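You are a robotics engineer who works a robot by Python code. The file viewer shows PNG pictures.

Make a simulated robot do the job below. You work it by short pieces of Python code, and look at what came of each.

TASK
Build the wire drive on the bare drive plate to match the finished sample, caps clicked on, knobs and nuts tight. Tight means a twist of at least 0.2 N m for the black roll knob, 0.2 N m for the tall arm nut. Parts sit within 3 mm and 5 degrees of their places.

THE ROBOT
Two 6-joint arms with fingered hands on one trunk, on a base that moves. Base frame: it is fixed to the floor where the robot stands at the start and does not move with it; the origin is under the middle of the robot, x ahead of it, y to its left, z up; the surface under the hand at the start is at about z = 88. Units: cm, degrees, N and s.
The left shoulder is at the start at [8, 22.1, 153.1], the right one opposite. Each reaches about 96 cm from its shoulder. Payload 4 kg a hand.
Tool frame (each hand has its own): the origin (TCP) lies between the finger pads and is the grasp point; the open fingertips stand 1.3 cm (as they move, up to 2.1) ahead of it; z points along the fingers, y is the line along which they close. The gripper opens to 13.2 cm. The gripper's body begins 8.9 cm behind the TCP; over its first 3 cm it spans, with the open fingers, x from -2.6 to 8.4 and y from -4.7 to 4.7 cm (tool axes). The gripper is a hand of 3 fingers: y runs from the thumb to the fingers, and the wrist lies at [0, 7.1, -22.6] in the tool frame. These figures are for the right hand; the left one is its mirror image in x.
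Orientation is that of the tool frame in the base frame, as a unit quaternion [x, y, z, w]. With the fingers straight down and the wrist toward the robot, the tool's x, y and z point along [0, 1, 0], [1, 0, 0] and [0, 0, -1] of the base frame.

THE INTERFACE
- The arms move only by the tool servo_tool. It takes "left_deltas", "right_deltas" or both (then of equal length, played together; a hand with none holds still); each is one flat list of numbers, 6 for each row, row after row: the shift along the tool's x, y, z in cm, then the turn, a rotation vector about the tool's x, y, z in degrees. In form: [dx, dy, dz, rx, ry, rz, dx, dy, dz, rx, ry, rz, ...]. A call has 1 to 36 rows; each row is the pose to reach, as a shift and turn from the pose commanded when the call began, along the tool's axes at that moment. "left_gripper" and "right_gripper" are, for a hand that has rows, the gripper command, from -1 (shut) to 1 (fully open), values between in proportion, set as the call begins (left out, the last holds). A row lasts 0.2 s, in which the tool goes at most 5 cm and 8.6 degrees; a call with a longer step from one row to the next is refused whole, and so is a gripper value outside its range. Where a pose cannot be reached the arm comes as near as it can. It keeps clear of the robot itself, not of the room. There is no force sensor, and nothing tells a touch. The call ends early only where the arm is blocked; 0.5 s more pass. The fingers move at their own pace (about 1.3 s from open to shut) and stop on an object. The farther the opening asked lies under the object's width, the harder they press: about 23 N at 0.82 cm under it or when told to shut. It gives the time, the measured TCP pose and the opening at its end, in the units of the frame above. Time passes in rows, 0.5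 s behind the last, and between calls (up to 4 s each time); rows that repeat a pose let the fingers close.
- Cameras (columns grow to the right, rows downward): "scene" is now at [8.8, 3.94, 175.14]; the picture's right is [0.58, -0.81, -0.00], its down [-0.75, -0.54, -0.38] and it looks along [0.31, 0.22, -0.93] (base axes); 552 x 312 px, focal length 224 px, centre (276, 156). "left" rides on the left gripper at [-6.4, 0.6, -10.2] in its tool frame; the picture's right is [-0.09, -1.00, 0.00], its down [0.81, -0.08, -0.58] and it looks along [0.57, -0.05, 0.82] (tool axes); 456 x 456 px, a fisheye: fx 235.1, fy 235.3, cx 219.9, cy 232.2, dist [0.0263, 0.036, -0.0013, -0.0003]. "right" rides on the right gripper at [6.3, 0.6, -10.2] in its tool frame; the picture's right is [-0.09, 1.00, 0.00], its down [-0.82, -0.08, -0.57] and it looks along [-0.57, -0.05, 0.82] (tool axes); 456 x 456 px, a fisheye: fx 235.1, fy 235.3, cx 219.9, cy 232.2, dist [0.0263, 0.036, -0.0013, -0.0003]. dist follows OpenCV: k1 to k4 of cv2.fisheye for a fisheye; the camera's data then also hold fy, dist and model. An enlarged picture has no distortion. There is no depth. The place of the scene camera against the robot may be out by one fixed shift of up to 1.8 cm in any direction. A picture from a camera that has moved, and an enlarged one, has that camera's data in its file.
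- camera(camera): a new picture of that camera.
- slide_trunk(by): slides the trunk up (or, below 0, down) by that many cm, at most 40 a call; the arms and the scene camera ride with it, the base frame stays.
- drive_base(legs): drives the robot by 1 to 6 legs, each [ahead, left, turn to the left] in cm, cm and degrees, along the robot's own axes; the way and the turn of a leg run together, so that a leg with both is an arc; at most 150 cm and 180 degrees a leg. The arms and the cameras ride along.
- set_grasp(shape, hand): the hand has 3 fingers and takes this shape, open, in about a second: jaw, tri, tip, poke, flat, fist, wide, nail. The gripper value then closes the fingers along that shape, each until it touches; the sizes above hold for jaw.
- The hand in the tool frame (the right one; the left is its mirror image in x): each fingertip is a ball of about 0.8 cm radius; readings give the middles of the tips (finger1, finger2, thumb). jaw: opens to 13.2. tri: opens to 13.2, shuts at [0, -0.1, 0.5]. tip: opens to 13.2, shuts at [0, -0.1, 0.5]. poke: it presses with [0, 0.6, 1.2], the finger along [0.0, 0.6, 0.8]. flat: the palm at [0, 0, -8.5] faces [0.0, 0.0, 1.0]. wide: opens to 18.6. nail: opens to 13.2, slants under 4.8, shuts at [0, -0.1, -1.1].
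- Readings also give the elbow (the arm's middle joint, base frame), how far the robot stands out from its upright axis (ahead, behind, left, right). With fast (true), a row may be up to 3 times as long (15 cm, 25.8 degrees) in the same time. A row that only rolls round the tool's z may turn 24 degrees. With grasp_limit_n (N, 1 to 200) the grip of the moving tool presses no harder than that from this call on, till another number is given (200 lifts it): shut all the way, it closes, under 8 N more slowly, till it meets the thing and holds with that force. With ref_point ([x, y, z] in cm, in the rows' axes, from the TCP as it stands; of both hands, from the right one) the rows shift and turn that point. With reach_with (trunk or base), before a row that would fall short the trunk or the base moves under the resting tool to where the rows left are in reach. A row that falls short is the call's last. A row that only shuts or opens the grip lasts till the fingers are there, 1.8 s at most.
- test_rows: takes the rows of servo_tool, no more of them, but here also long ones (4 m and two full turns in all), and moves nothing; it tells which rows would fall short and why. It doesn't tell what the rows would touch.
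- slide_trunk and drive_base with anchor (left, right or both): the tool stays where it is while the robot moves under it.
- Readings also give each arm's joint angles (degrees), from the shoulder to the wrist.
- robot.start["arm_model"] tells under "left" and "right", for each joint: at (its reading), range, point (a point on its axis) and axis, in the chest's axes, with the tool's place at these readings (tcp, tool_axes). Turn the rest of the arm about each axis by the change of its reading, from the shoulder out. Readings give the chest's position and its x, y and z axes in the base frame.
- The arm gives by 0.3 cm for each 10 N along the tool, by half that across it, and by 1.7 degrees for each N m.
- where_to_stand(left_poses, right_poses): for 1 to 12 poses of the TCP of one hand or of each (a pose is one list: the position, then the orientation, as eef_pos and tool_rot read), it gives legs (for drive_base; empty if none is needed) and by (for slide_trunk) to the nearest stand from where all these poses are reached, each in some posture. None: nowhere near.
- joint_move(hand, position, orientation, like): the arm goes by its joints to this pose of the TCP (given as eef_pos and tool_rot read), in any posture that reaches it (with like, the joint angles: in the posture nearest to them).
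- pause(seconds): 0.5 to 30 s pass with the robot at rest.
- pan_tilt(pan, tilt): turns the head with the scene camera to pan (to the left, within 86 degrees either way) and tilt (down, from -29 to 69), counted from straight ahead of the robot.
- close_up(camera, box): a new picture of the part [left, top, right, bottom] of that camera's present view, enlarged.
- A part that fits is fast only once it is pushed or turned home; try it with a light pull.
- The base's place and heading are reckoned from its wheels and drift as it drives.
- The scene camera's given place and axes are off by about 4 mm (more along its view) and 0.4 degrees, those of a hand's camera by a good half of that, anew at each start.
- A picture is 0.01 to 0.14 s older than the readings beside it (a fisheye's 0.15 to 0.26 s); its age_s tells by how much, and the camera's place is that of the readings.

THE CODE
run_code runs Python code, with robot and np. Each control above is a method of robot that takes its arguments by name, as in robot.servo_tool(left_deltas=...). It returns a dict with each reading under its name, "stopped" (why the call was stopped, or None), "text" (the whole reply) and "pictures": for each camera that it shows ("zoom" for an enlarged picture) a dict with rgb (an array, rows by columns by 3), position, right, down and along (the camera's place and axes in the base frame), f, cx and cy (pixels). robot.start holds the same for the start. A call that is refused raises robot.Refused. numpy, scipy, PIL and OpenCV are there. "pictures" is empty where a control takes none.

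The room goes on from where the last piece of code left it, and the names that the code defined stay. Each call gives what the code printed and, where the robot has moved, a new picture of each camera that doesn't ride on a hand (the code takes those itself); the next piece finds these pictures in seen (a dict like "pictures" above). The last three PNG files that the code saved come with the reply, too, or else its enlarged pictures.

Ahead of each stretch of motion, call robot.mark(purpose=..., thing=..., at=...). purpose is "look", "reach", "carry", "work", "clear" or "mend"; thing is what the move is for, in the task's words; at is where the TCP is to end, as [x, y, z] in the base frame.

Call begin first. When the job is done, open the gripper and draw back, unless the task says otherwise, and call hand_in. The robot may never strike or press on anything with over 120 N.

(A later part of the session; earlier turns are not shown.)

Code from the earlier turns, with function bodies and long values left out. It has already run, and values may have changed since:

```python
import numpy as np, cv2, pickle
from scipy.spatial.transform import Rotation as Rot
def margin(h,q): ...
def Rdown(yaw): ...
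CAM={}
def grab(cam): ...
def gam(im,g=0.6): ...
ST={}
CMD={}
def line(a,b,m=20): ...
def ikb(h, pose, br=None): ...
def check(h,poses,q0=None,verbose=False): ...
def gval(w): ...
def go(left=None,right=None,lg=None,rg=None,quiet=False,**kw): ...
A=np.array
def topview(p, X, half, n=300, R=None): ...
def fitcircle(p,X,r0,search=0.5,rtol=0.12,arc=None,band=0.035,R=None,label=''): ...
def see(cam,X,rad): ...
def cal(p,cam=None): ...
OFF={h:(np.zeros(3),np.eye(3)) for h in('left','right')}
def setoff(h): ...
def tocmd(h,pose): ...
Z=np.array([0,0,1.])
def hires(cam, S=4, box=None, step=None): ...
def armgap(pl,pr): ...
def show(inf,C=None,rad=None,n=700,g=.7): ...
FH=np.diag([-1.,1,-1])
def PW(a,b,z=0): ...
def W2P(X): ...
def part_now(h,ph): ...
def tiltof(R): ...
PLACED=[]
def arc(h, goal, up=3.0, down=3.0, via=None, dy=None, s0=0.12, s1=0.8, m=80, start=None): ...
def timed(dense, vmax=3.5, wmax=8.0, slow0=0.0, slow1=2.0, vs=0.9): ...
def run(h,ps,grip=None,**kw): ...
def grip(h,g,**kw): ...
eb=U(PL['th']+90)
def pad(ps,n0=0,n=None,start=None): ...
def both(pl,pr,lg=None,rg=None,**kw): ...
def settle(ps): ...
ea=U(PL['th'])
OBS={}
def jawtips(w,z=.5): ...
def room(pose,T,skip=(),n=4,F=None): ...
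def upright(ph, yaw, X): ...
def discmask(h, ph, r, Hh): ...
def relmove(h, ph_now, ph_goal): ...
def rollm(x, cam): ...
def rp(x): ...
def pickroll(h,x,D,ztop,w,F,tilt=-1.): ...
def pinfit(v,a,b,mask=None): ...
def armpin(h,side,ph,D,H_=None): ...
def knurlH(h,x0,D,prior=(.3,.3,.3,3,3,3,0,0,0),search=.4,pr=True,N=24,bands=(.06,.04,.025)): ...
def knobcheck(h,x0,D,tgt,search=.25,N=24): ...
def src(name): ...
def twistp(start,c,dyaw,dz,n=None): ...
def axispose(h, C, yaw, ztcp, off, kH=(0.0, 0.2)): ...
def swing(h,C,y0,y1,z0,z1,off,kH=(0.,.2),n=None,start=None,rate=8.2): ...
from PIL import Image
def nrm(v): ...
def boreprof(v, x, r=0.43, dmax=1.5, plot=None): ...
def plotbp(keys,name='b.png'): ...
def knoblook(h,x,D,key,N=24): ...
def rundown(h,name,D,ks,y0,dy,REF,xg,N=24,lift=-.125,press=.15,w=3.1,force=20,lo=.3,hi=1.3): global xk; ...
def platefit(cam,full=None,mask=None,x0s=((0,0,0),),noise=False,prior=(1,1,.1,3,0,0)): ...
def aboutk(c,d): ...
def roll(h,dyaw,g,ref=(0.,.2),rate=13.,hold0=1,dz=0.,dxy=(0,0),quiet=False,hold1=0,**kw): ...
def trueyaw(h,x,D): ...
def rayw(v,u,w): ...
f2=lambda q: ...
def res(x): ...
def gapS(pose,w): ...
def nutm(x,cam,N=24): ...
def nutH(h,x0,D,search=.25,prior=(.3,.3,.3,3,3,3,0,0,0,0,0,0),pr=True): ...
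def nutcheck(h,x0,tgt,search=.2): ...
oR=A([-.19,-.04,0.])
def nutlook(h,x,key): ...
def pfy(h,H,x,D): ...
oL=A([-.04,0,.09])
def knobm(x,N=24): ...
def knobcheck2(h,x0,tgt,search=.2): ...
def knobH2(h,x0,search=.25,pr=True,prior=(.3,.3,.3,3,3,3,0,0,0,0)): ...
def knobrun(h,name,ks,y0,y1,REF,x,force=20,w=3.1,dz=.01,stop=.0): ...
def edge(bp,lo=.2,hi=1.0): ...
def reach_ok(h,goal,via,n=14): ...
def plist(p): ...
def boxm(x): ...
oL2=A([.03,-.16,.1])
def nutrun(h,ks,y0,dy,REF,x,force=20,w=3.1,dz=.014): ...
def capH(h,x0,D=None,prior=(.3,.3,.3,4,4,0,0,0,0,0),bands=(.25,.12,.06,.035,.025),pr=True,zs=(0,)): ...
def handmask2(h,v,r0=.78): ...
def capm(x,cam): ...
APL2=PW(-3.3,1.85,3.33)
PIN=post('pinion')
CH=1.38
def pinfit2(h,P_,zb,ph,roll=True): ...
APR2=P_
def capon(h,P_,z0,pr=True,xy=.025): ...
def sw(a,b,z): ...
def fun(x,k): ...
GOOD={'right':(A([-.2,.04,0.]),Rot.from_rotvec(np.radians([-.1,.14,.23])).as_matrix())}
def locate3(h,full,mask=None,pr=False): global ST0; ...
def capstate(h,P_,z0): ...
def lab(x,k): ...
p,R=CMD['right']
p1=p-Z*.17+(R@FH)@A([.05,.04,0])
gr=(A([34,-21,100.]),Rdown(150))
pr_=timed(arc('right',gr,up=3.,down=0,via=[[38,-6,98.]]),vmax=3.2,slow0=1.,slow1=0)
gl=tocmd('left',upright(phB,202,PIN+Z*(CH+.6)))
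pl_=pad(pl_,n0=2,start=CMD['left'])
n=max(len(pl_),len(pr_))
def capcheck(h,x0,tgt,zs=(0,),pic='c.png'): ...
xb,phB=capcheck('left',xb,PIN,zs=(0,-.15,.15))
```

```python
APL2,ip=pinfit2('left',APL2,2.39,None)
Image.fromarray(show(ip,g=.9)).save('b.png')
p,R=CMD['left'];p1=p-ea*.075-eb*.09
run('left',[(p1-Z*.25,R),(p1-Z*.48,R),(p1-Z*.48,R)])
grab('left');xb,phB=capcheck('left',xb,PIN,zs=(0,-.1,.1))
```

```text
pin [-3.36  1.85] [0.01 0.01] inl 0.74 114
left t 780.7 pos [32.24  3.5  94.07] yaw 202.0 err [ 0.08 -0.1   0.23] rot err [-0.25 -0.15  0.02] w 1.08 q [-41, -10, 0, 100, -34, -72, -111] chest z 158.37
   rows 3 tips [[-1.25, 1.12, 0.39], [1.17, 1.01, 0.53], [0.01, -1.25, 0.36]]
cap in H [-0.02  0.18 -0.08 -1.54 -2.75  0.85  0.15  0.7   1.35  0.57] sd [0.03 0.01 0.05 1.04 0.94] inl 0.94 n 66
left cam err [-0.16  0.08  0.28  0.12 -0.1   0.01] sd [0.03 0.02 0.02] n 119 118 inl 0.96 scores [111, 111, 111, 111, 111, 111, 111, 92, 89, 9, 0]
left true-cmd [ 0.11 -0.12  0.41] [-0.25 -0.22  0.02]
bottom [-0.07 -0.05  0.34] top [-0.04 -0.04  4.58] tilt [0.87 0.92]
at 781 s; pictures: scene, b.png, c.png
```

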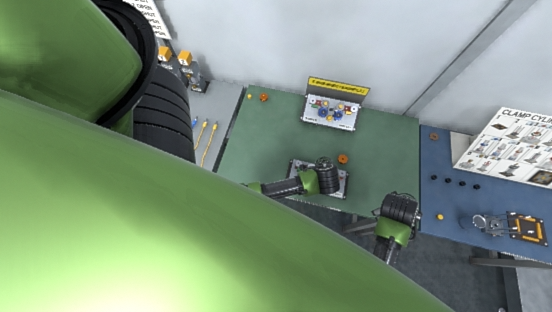

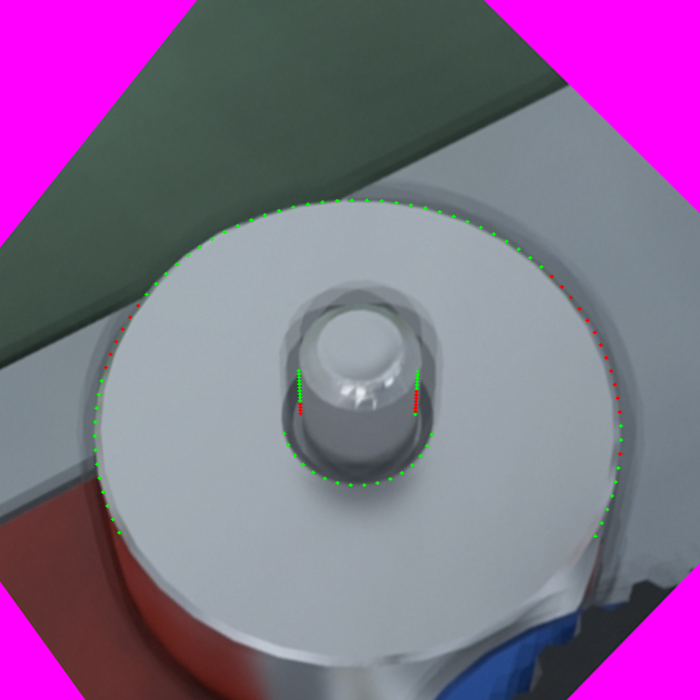

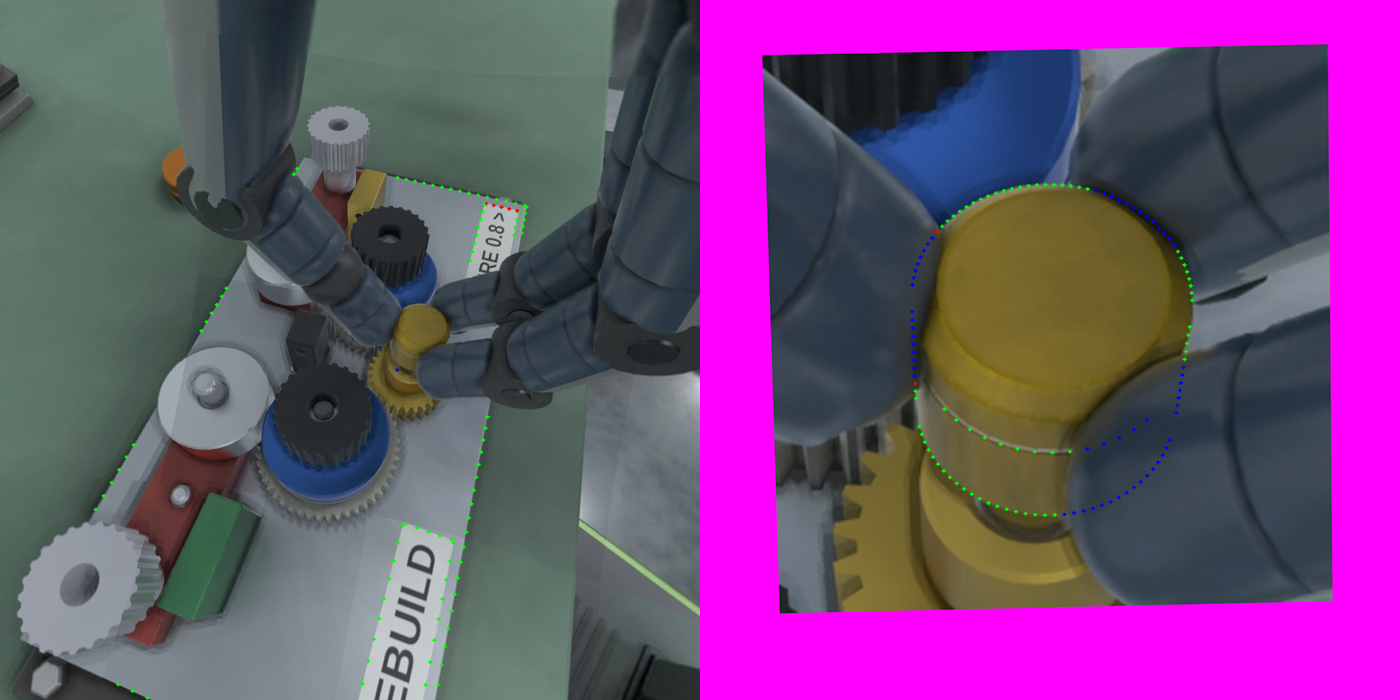

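```python
p,R=CMD['left'];p1=p+ea*.035+eb*.028-Z*.14
run('left',[(p1,R)]+[(p1-Z*d,R) for d in(.2,.42,.64,.64)])
grab('left');xb,phB=capcheck('left',xb,PIN,zs=(0,-.1,.1))
```

```text
left t 781.8 pos [32.19  3.25 93.07] yaw 202.0 err [-0.01 -0.33  0.01] rot err [-0.25 -0.15  0.02] w 1.08 q [-41, -10, 0, 98, -35, -71, -110] chest z 158.37
   rows 5 tips [[-1.25, 1.12, 0.39], [1.17, 1.01, 0.53], [0.01, -1.25, 0.36]]
cap in H [-0.02  0.18 -0.06 -2.06 -3.37  0.85  0.15  0.7   1.35  0.57] sd [0.03 0.01 0.05 1.04 0.92] inl 0.92 n 66
left cam err [-0.05  0.01  0.17  0.   -0.1   0.  ] sd [0.03 0.02 0.02] n 118 116 inl 0.91 scores [104, 104, 104, 104, 104, 104, 104, 104, 104, 104, 94]
left true-cmd [ 0.09 -0.2   0.4 ] [-0.2  -0.24 -0.04]
bottom [ 0.01 -0.05 -0.44] top [ 0.06 -0.05  3.8 ] tilt [1.7  0.64]
at 782 s; pictures: scene, c.png
```

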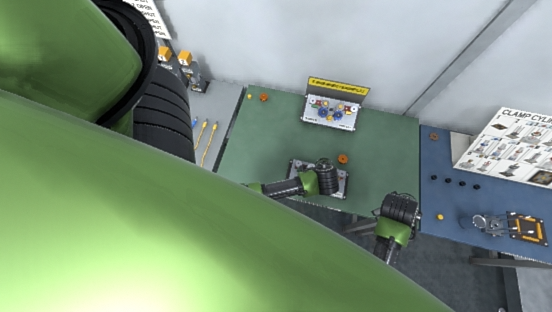

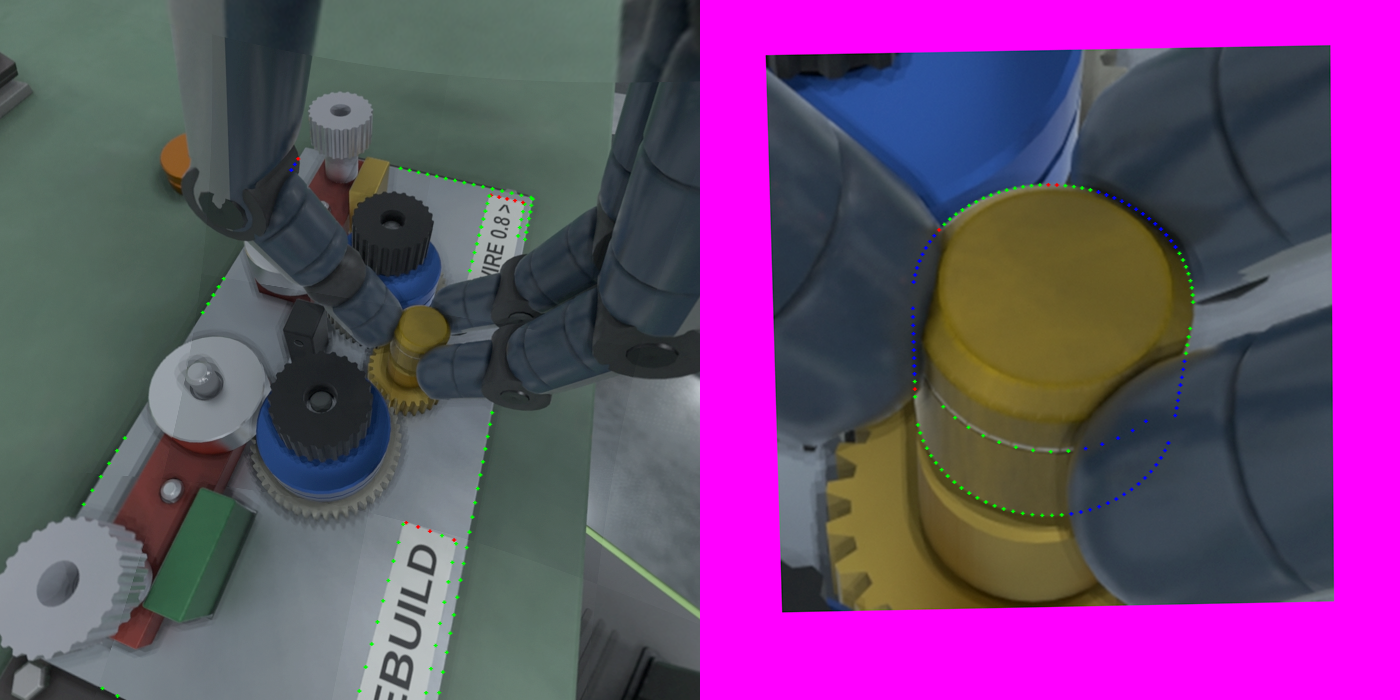

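```python
p,R=CMD['left'];p1=p-ea*.02+eb*.04
robot.mark(purpose="work",thing="yellow cap",at=list(map(float,p-Z*.6)))
run('left',[(p1-Z*d,R) for d in(.15,.35,.6,.85,1.05,1.18,1.18)],-1,grasp_limit_n=19)
GOOD['left']=(A([.1,-.16,.45]),Rot.from_rotvec(np.radians([-.2,-.23,0])).as_matrix())
x,i=capstate('left',PIN,3.4)
```

```text
left t 783.2 pos [32.3   3.37 92.4 ] yaw 202.0 err [ 0.07 -0.25  0.52] rot err [-0.34 -0.09  0.02] w 0.97 q [-41, -10, 0, 97, -35, -70, -109] chest z 158.54
   rows 7 tips [[-1.18, 0.99, 0.4], [1.19, 0.6, 0.38], [0.06, -1.17, 0.2]]
left cam err [ 0.03 -0.05  0.14  0.06 -0.08  0.08] sd [0.03 0.02 0.02] n 108 107 inl 0.93 scores [98, 98, 98, 98, 98, 98, 98, 98, 83, 81, 30]
left true-cmd [ 0.2  -0.2   0.77] [-0.29 -0.32  0.04]
cap top [0.   0.   3.46] sd [0.01 0.02 0.03] inl 0.78 in H [0.05 0.27 0.41] TCP z 3.04
at 783 s; pictures: scene, c.png
```

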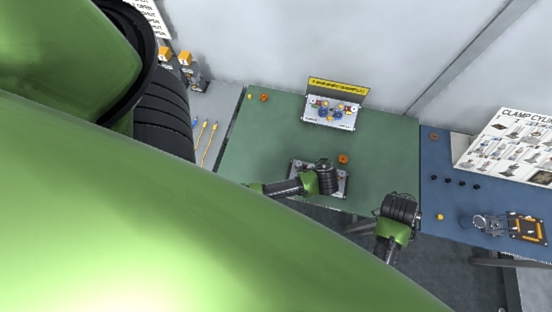

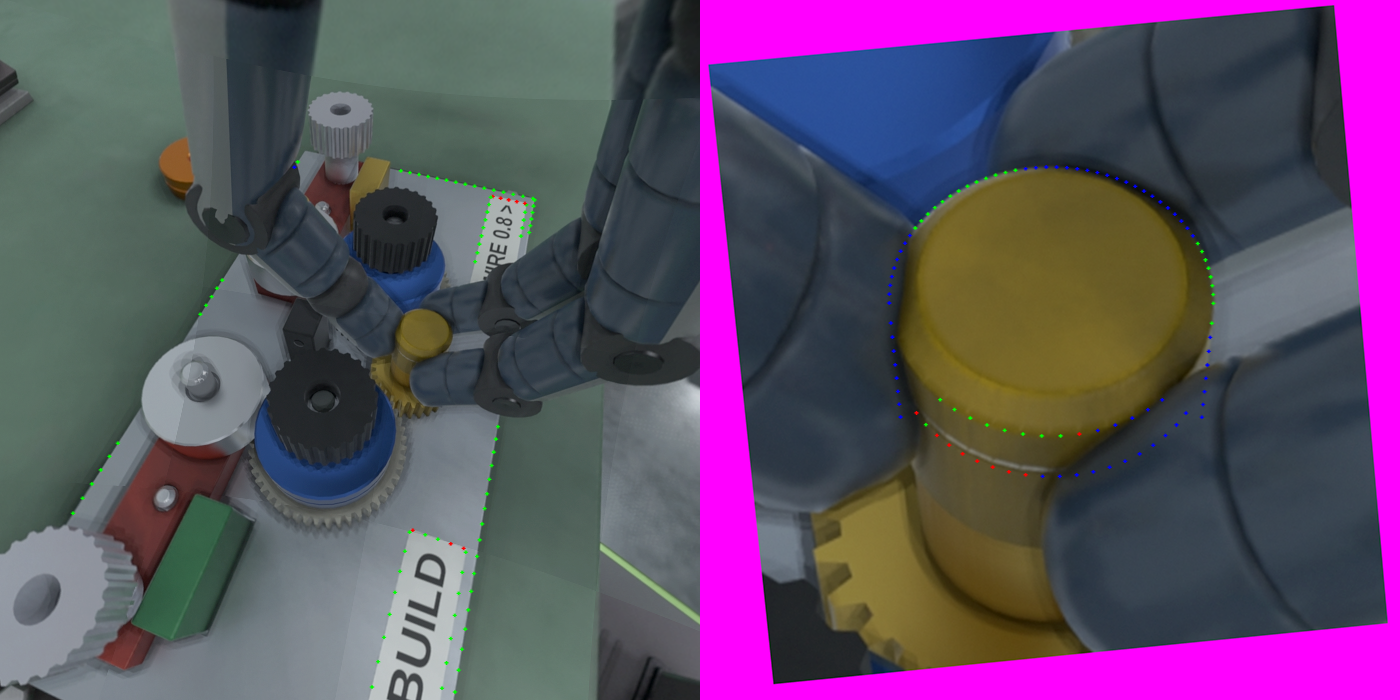

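```python
p,R=CMD['left'];p1=p+Z*1.35
run('left',[(p+Z*.25,R),(p+Z*.45,R),(p+Z*.9,R),(p1,R),(p1,R)],gval(1.7))
GOOD['left']=(A([.1,-.16,.15]),GOOD['left'][1])
x,i=capstate('left',PIN,3.45)
```

```text
left t 784.6 pos [32.31  3.45 93.51] yaw 202.0 err [ 0.08 -0.17  0.28] rot err [-0.18 -0.06  0.02] w 1.67 q [-41, -10, 0, 99, -34, -71, -110] chest z 158.53
   rows 5 tips [[-1.15, 1.43, 0.44], [1.23, 1.07, 0.46], [-0.08, -1.51, 0.33]]
left cam err [-0.05  0.05  0.07  0.09 -0.11 -0.03] sd [0.03 0.02 0.02] n 117 117 inl 0.94 scores [110, 110, 110, 110, 110, 110, 110, 110, 110, 110, 110]
left true-cmd [ 0.12 -0.17  0.3 ] [-0.26 -0.27 -0.02]
cap top [0.02 0.   3.44] sd [0.01 0.02 0.03] inl 0.86 in H [-0.01  0.18 -0.49] TCP z 3.93
at 785 s; pictures: scene, c.png
```

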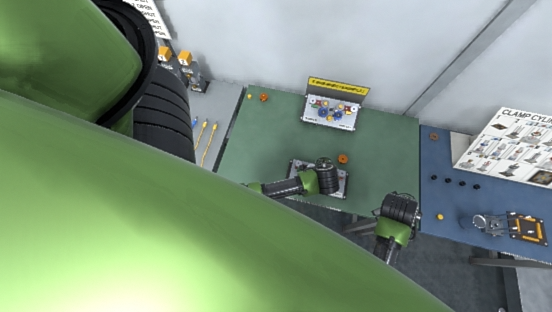

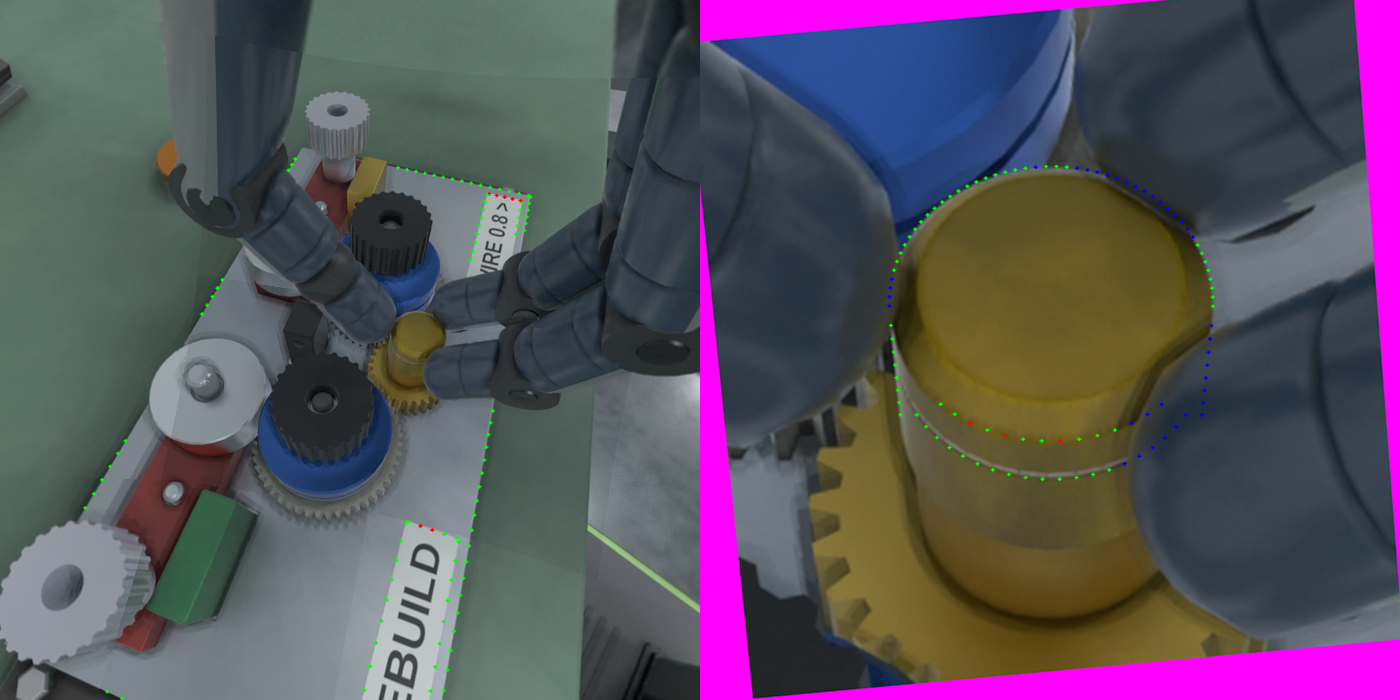

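```python
p,R=CMD['left']
run('left',[(p-Z*.12,R),(p-Z*.2,R)]+[(p-Z*d,R) for d in(.45,.7,.95,1.1,1.1)],-1,grasp_limit_n=21)
GOOD['left']=(A([.12,-.17,.5]),GOOD['left'][1])
x,i=capstate('left',PIN,3.4)
```

```text
left t 786.2 pos [32.33  3.38 92.96] yaw 202.0 err [ 0.1  -0.24  0.83] rot err [-0.21 -0.31  0.02] w 1.25 q [-41, -10, 0, 98, -35, -70, -110] chest z 158.48
   rows 7 tips [[-1.17, 1.08, 0.43], [1.17, 1.02, 0.43], [-0.05, -1.12, 0.23]]
left cam err [-0.    0.1   0.16  0.11 -0.12  0.04] sd [0.03 0.02 0.02] n 112 110 inl 0.92 scores [99, 99, 99, 99, 99, 99, 99, 87, 83, 41, 38]
left true-cmd [ 0.19 -0.13  0.89] [-0.27 -0.36 -0.01]
cap top [0.   0.01 3.46] sd [0.01 0.02 0.03] inl 0.72 in H [-0.02  0.28  0.03] TCP z 3.42
at 786 s; pictures: scene, c.png
```

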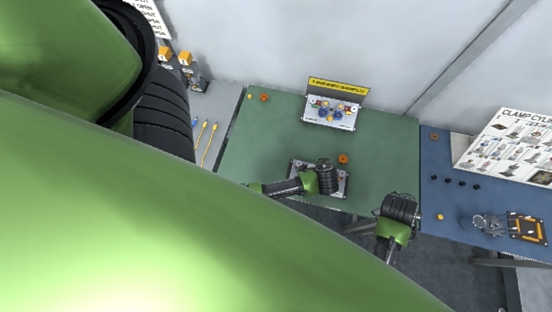

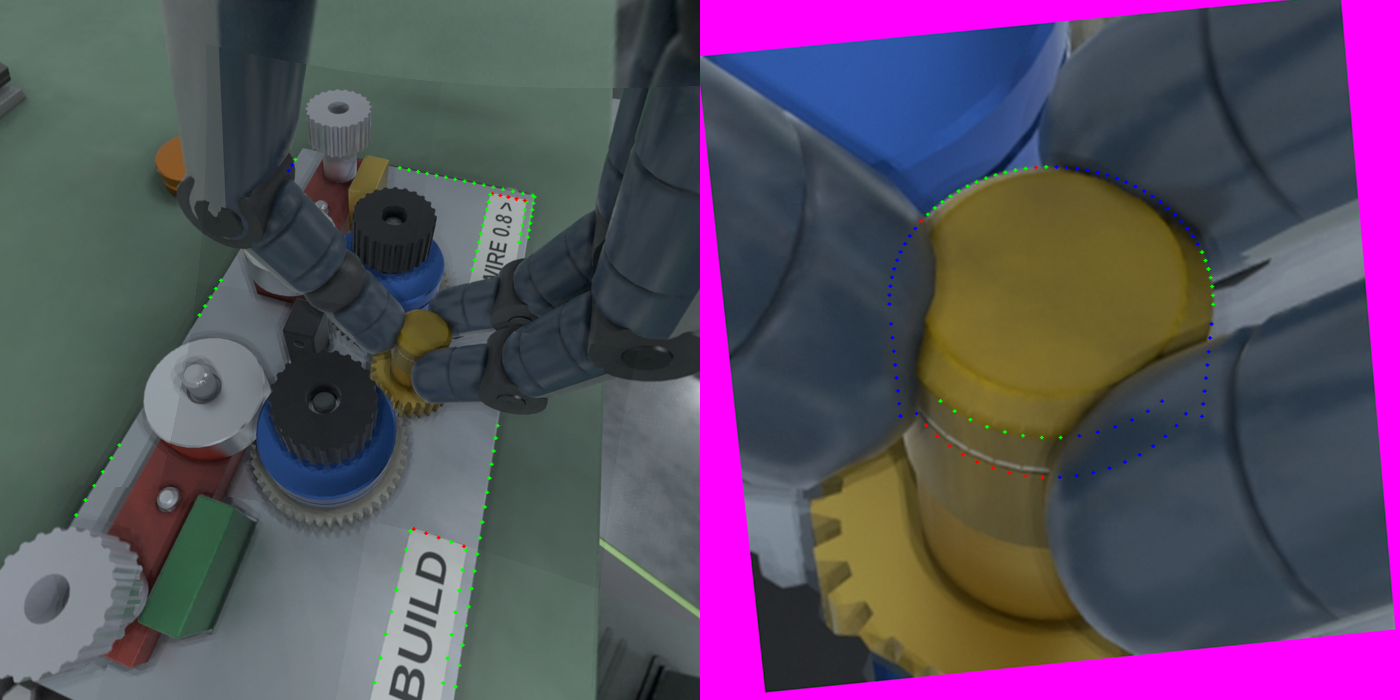

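```python
p,R=CMD['left']
run('left',[(p+Z*d,R) for d in(.3,.6,.85,.98,.98)],-1,grasp_limit_n=10)
GOOD['left']=(A([.12,-.17,.1]),GOOD['left'][1])
x,i=capstate('left',PIN,3.5)
```

```text
left t 787.3 pos [32.3   3.51 93.09] yaw 202.0 err [ 0.07 -0.11 -0.02] rot err [-0.18 -0.06  0.02] w 1.14 q [-41, -10, 0, 98, -35, -71, -110] chest z 158.55
   rows 5 tips [[-1.17, 1.08, 0.43], [1.18, 1.09, 0.29], [0.03, -1.2, 0.25]]
left cam err [ 0.    0.01  0.07  0.07 -0.13  0.02] sd [0.03 0.02 0.02] n 118 116 inl 0.92 scores [105, 105, 105, 105, 105, 105, 105, 105, 105, 105, 38]
left true-cmd [ 0.15 -0.13  0.06] [-0.2  -0.14 -0.04]
cap top [0.   0.01 3.46] sd [0.01 0.02 0.03] inl 0.72 in H [-0.03  0.24 -0.12] TCP z 3.57
at 787 s; pictures: scene, c.png
```

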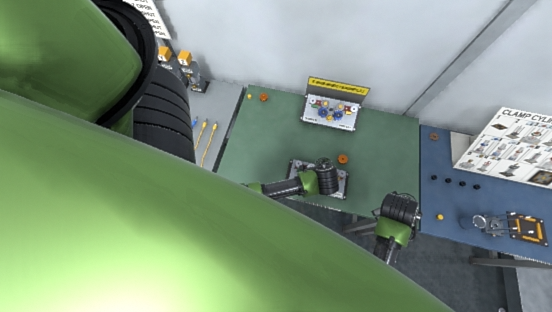

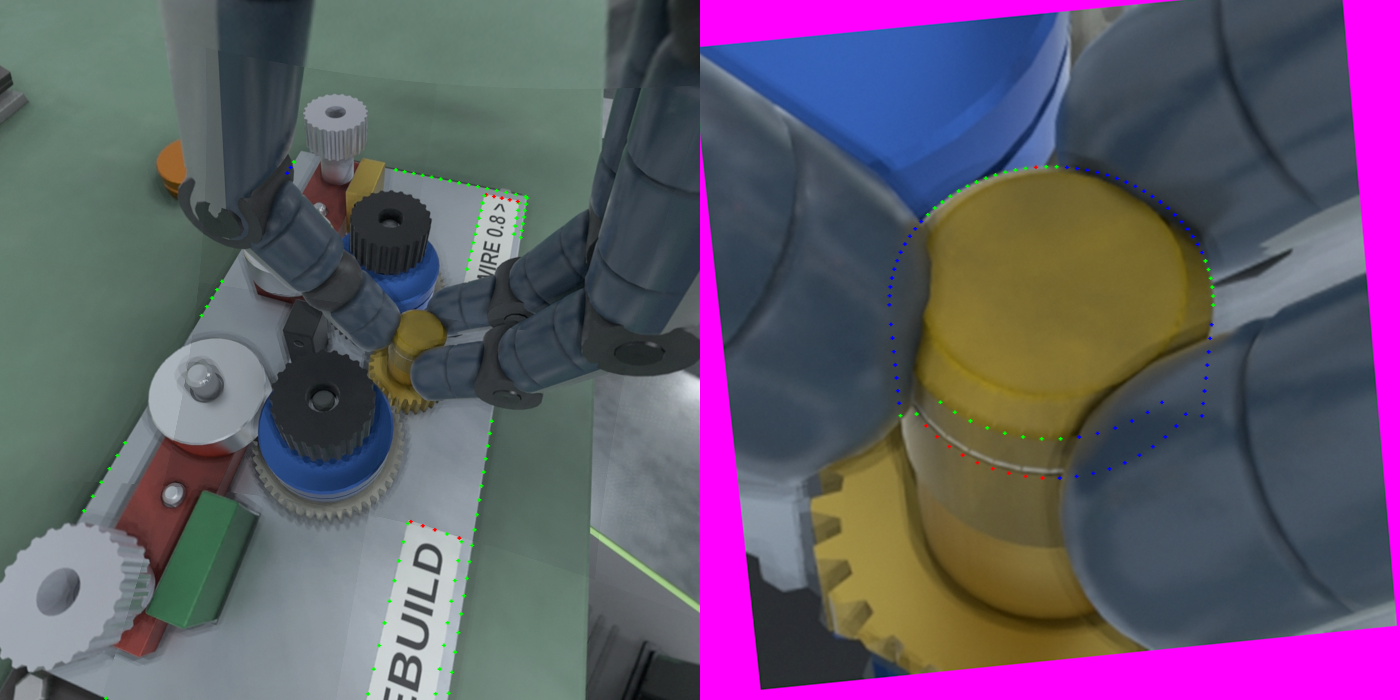

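```python
OBS['capP']=('c',0,-3.915,.85,2.,3.47);PLACED.append(((-.9,-4.8,1.),(.9,-3.,3.5)));PLACED.append(((2.4,.9,2.3),(4.2,2.7,3.9)))
CA=A([51.2,53.65,89.28]);grab('scene');v=see('scene',CA,1.8);c=fitcircle(v,CA-Z*.15,.85,.6,.06);print(c['C'],c['r'],c['q']);CA=c['C']+Z*.15
v=see('scene',CA,16);im,topx,tow=topview(v,CA-Z*1.38,16,800);Image.fromarray(gam(im,.8)).save('c.png')
print([(yw,reach_ok('left',axispose('left',CA,yw,89.3,oL),[[42,30,97.]],n=20)) for yw in range(200,291,15)])
```

```text
[51.35 53.83 89.13] 0.8509445852467795 0.6666666666666666
[(200, '12:joint 6 at i'), (215, '18:joint 6 at i'), (230, 'ok'), (245, 'ok'), (260, 'ok'), (275, 'ok'), (290, '19:the arm is s')]
at 787 s; pictures: scene, c.png
```

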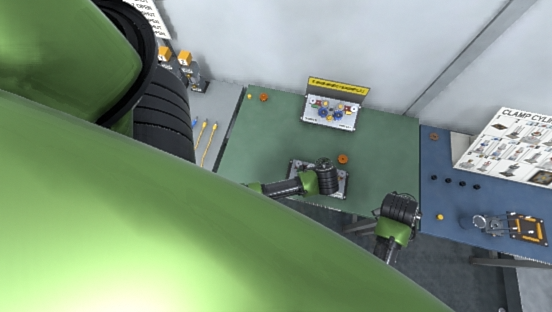

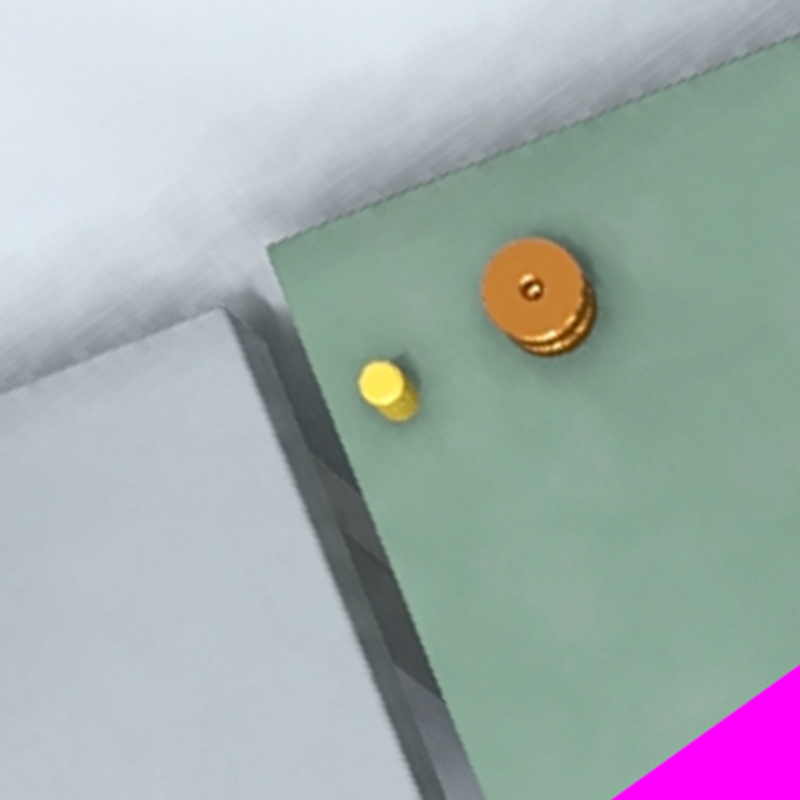

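```python
robot.mark(purpose="clear",thing="yellow cap",at=list(map(float,CMD['left'][0]+Z*3)))
go(left=[(CMD['left'][0]-Z*.12,CMD['left'][1])],lg=gval(2.0))
goal=axispose('left',CA,242,92.1,A([-.05,0,.05]),kH=(0,.22))
ps=settle(timed(arc('left',goal,up=4.,down=1.8,via=[[35,14,97.6],[45,40,96.5]]),vmax=4.,slow0=1.5,slow1=.6));print(len(ps),check('left',ps)[0],[room((p+oL2,R),jawtips(2.),n=1) for p,R in ps[:10]])
robot.mark(purpose="reach",thing="yellow cap",at=list(map(float,goal[0]-Z*2.7)))
run('left',ps)
grab('left');xa,i2=capH('left',[0,.22,-2.8,0,0],zs=(0,-.2,.2),prior=(.5,.5,.5,1.5,1.5,0,0,0,0,0),bands=(.5,.3,.12,.06,.035,.025))
Hh=hires('left');Image.fromarray(np.hstack([cv2.resize(gam(Hh,.8),(700,700),interpolation=cv2.INTER_AREA),show(i2,g=.9,rad=1.8)])).save('c.png')
```

```text
left t 788.1 pos [32.33  3.45 93.07] yaw 202.0 err [ 0.1  -0.17  0.08] rot err [-0.18 -0.06  0.02] w 1.87 q [-41, -10, 0, 98, -35, -71, -110] chest z 158.56
22 29.490678196760143 [[(0.43, 'capP')], [(0.97, 'capP')], [(1.64, 'knobL')], [(1.69, 'knobL')], [(1.86, 'knobL')], [(2.55, 'nutL')], [(2.44, 'nutL')], [(3.62, 'nutL')], [(6.18, 'nutL')], [(9.32, 'nutL')]]
left t 793.4 pos [51.51 53.86 92.18] yaw 241.9 err [ 0.01 -0.17  0.13] rot err [-0.08  0.14 -0.13] w 2.03 q [29, 26, 0, 51, -29, -45, -133] chest z 158.43
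   rows 22 tips [[-1.21, 1.66, 0.57], [1.17, 1.72, 0.52], [-0.05, -1.86, 0.41]]
cap in H [ 0.03  0.26 -2.66  0.17 -0.16  0.85  0.15  0.7   1.35  0.57] sd [0.02 0.01 0.04 0.53 0.64] inl 1.00 n 106
at 793 s; pictures: scene, c.png
```

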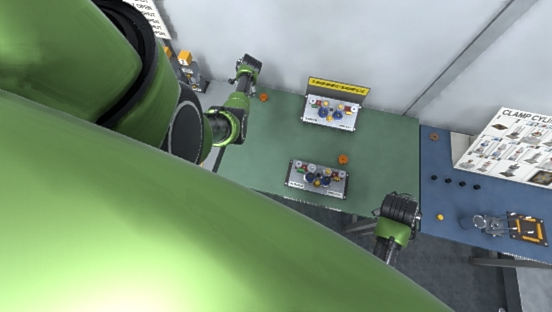

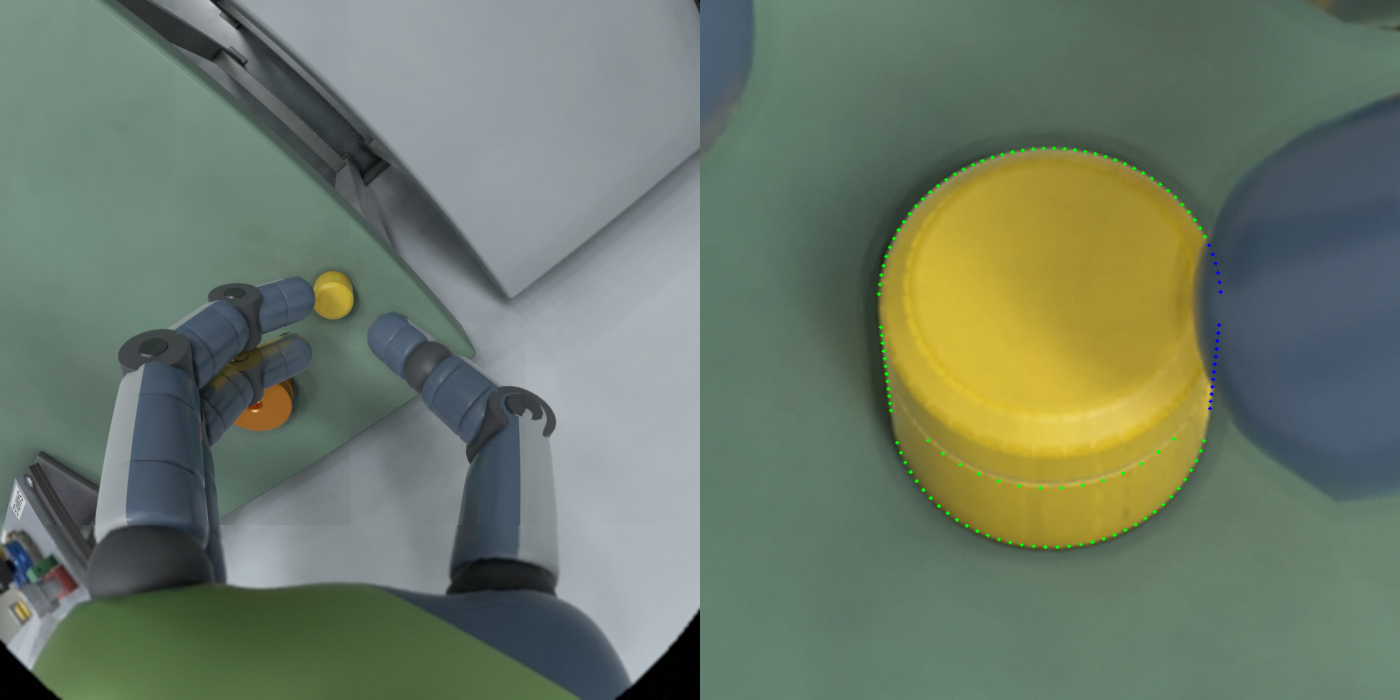

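```python
v=cal(Hh);S=v['rgb'].shape[1]/700;d1=rayw(v,512*S,296*S);o1=v['position'];o2=cal(CAM['scene'],'scene')['position'];d2=tow(222,310)-o2
t=np.linalg.lstsq(np.c_[d1,-d2],o2-o1,rcond=None)[0];Q=o1+d1*t[0];print('corner',Q,o2+d2*t[1],'a gap',W2P(CA)[0]-W2P(Q)[0])
if W2P(CA)[0]-W2P(Q)[0]>3.8 or Q[2]<89:
    g=relmove('left',rp(np.r_[xa[:3],0,0]),rp([0,.22,-.2,-1.5,0]))
    mid=(g[0]+Z*1.7,g[1]);run('left',settle(timed(line(CMD['left'],mid,10)+line(mid,g,10)[1:],vs=.55,slow1=3)),gval(2.4))
    grab('left');xa,i2=capH('left',[0,.22,-.2,-1.5,0],zs=(0,-.2,.2))
    if xa[2]>-.24 and abs(xa[0])<.16 and abs(xa[1]-.22)<.2:
        grip('left',-1,grasp_limit_n=7)
        grab('left');xa,i2=capH('left',xa,zs=(0,-.15,.15))
Image.fromarray(show(i2,g=.9,rad=1.8)).save('c.png')
```

```text
corner [56.32 62.38 85.77] [56.19 62.34 85.67] a gap 6.089453389371933
left t 794.9 pos [51.52 53.83 89.59] yaw 241.8 err [ 0.07 -0.18  0.01] rot err [ 0.07 -0.04 -0.24] w 2.49 q [30, 29, 0, 41, -31, -40, -129] chest z 158.43
   rows 7 tips [[-1.2, 1.96, 0.52], [1.18, 1.93, 0.54], [-0.01, -2.06, 0.37]]
cap in H [ 0.09  0.17 -0.37 -1.26 -0.49  0.85  0.15  0.7   1.35  0.57] sd [0.02 0.01 0.03 0.5  0.67] inl 1.00 n 124
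at 795 s; pictures: scene, c.png
```

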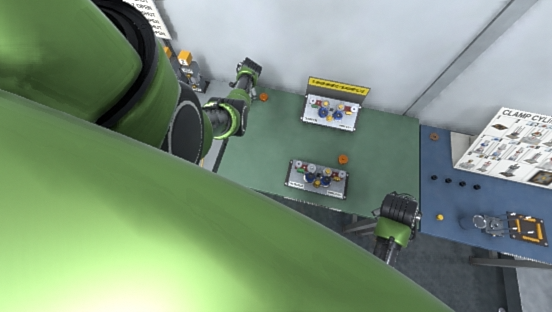

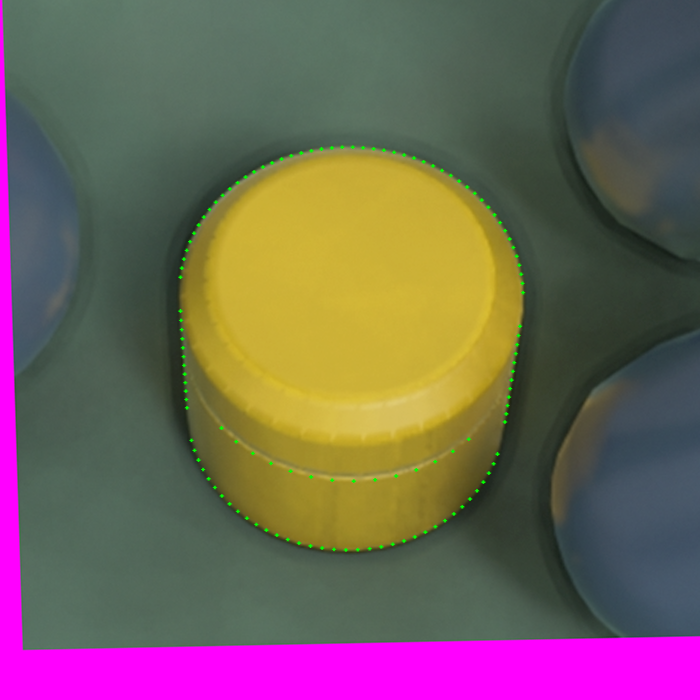

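```python
g=relmove('left',rp(np.r_[xa[:3],0,0]),rp([0.03,.2,-.13,0,0]))
run('left',[g,g])
grab('left');xa,i2=capH('left',[0,.2,-.15,-1.5,0],zs=(0,-.2,.2))
if xa[2]>-.26 and abs(xa[0])<.17 and abs(xa[1]-.22)<.2:
    grip('left',-1,grasp_limit_n=7)
    grab('left');xa,i2=capH('left',xa,zs=(0,-.15,.15))
Image.fromarray(show(i2,g=.9,rad=1.8)).save('c.png')
```

```text
left t 795.5 pos [51.5  53.9  89.45] yaw 241.8 err [ 0.09 -0.16  0.1 ] rot err [ 0.07 -0.04 -0.24] w 2.5 q [30, 30, 0, 40, -31, -40, -129] chest z 158.43
   rows 2 tips [[-1.2, 1.96, 0.52], [1.18, 1.93, 0.54], [0.07, -2.1, 0.38]]
cap in H [ 0.06  0.07 -0.22 -1.3  -0.53  0.85  0.15  0.7   1.35  0.57] sd [0.02 0.01 0.03 0.5  0.67] inl 1.00 n 124
left t 796.9 pos [51.46 54.02 89.37] yaw 241.8 err [ 0.05 -0.04  0.02] rot err [ 0.1   0.07 -0.24] w 1.09 q [30, 30, 0, 40, -31, -40, -129] chest z 158.42
   tips [[-1.17, 1.35, 0.47], [1.28, 1.22, 0.53], [-0.04, -1.25, 0.29]]
cap in H [ 0.01  0.24 -0.1  -2.12 -0.43  0.85  0.15  0.7   1.35  0.57] sd [0.03 0.01 0.04 0.89 0.87] inl 0.90 n 87
at 797 s; pictures: scene, c.png
```

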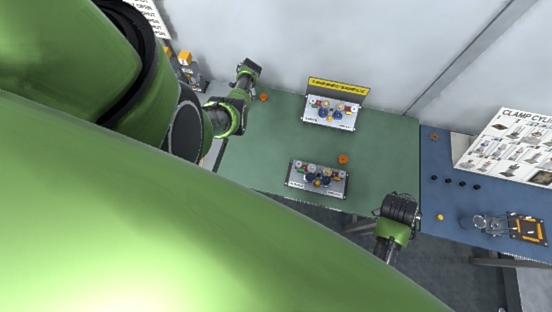

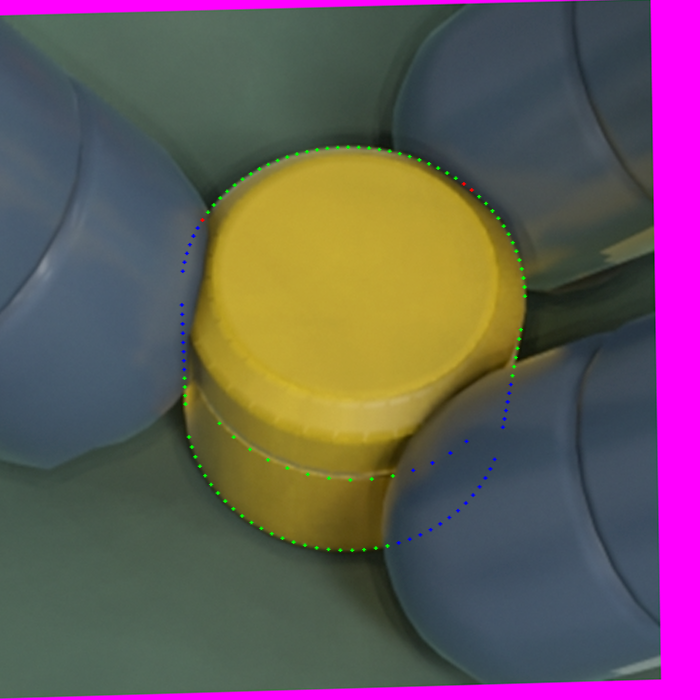

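```python
phA=rp(xa);OFF['left']=(A([.08,-.15,.28]),np.eye(3))
for yw in(272,275,278):
    g=upright(phA,yw,APL2+Z*(.55));print(yw,round(margin('left',ikb('left',g)),1),round(margin('left',ikb('left',(g[0]+Z*2,g[1]))),1),room(g,jawtips(1.),skip=('apinL','prollL'),n=2),room(g,jawtips(1.8),skip=('apinL','prollL'),n=2))
gl=tocmd('left',upright(phA,275,APL2+Z*(CH+1.)))
ps=settle(timed(arc('left',gl,up=4.,down=.8,via=[[46,38,96.],[39,15,96.7]]),vmax=3.8,slow0=1.,slow1=.8));print(len(ps),check('left',ps)[0],[room((p+OFF['left'][0],R),ST['left_fingertips'],n=1) for p,R in ps[-7:]])
robot.mark(purpose="carry",thing="yellow cap",at=list(map(float,gl[0]-Z*1.8)))
run('left',ps)
GOOD['left']=(A([.08,-.15,.28]),np.eye(3))
grab('left');xa,phA=capcheck('left',xa,APL2,zs=(0,-.15,.15))
P_,ip=pinfit2('left',APL2,2.39,phA);Image.fromarray(show(ip,g=.9)).save('b.png')
```

```text
272 6.9 4.1 [(0.27, 'knobL'), (0.32, 'blueL')] [(0.29, 'knobL'), (0.33, 'blueL')]
275 5.5 2.6 [(0.35, 'knobL'), (0.38, 'blueL')] [(0.37, 'knobL'), (0.42, 'blueL')]
278 4.1 1.2 [(0.41, 'knobL'), (0.43, 'blueL')] [(0.46, 'blueL'), (0.46, 'knobL')]
20 2.755396218729871 [[(2.84, 'nutL')], [(2.71, 'nutL')], [(1.92, 'apinL')], [(1.36, 'knobL')], [(0.84, 'knobL')], [(0.73, 'knobL')], [(0.73, 'knobL')]]
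left t 801.8 pos [36.1   8.82 95.33] yaw 275.0 err [-0.08 -0.2   0.2 ] rot err [-0.06 -0.28  0.05] w 0.88 q [-30, 1, 0, 90, -33, -111, -62] chest z 158.54
   rows 20 tips [[-1.14, 1.24, 0.52], [1.28, 1.22, 0.53], [-0.03, -1.18, 0.44]]
cap in H [-0.05  0.28 -0.15 -1.56 -0.87  0.85  0.15  0.7   1.35  0.57] sd [0.03 0.01 0.04 1.08 0.93] inl 0.86 n 73
left cam err [ 0.12 -0.28  0.04  0.   -0.04  0.05] sd [0.03 0.03 0.01] n 158 158 inl 0.97 scores [152, 152, 152, 152, 152, 152, 112, 97, 97, 97, 80]
left true-cmd [-0.01 -0.28  0.22] [-0.17 -0.29 -0.05]
bottom [ 0.16 -0.1   0.9 ] top [ 0.15 -0.09  5.61] tilt [-0.78  0.1 ]
pin [-3.37  1.85] [0.01 0.01] inl 0.90 29
at 802 s; pictures: scene, c.png, b.png
```

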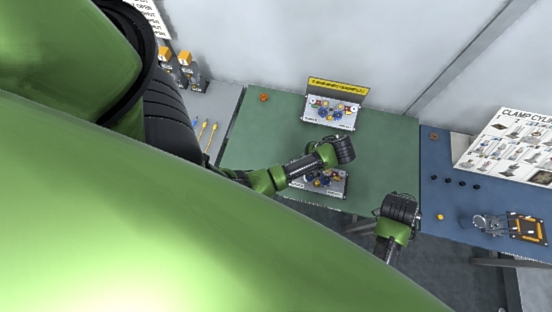

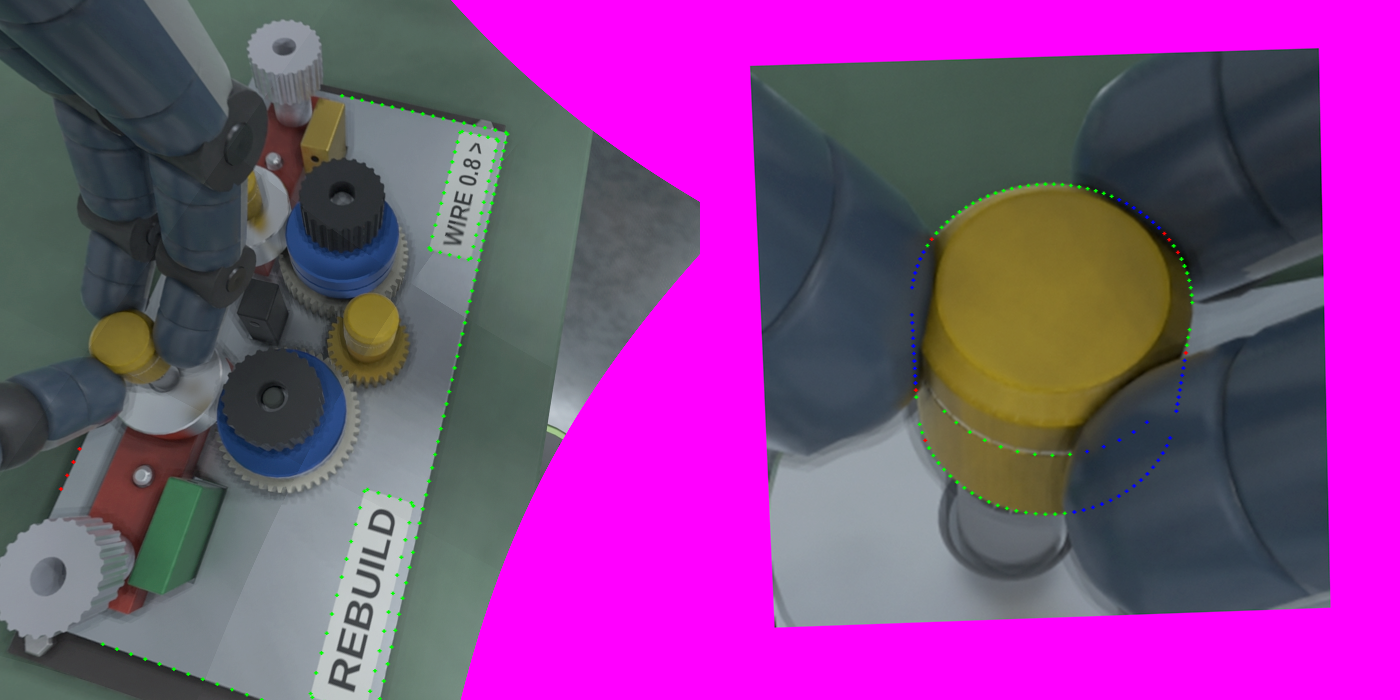

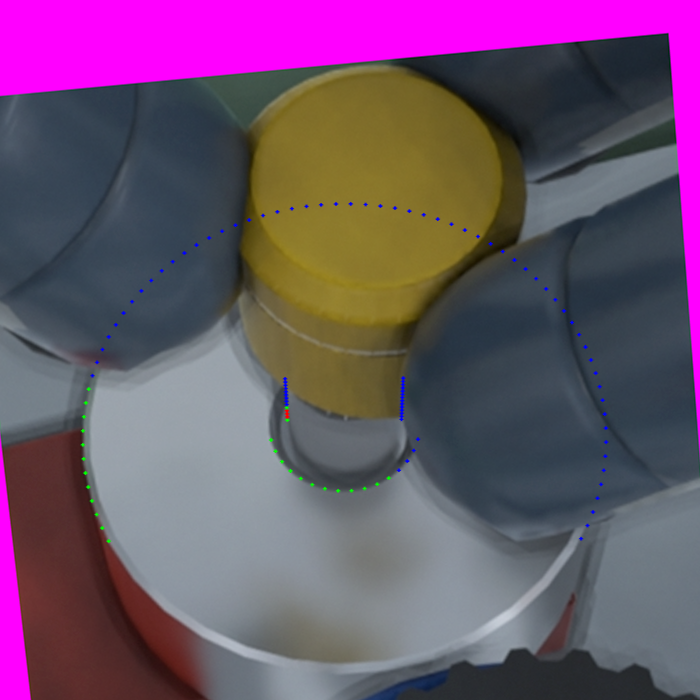

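```python
APL2=PW(-3.365,1.85,3.31)
p,R=CMD['left'];p1=p-ea*.115+eb*.07
run('left',[(p1-Z*.3,R),(p1-Z*.62,R),(p1-Z*.62,R)])
grab('left');xa,phA=capcheck('left',xa,APL2,zs=(0,-.1,.1))
```

```text
left t 802.7 pos [36.16  8.94 94.58] yaw 275.0 err [-0.04 -0.21  0.07] rot err [-0.06 -0.28  0.05] w 0.88 q [-30, 2, 0, 89, -33, -110, -61] chest z 158.54
   rows 3 tips [[-1.14, 1.24, 0.52], [1.28, 1.22, 0.53], [-0.03, -1.18, 0.44]]
cap in H [-0.06  0.28 -0.17 -2.13 -0.74  0.85  0.15  0.7   1.35  0.57] sd [0.03 0.01 0.04 1.19 0.95] inl 0.89 n 70
left cam err [-0.01  0.05  0.14  0.01 -0.02  0.03] sd [0.03 0.03 0.01] n 157 157 inl 0.98 scores [152, 152, 152, 152, 152, 152, 152, 152, 108, 106, 106]
left true-cmd [ 0.05 -0.18  0.24] [-0.13 -0.27 -0.02]
bottom [-0.02  0.08  0.29] top [-0.03  0.09  4.98] tilt [-0.15  0.04]
at 803 s; pictures: scene, c.png
```

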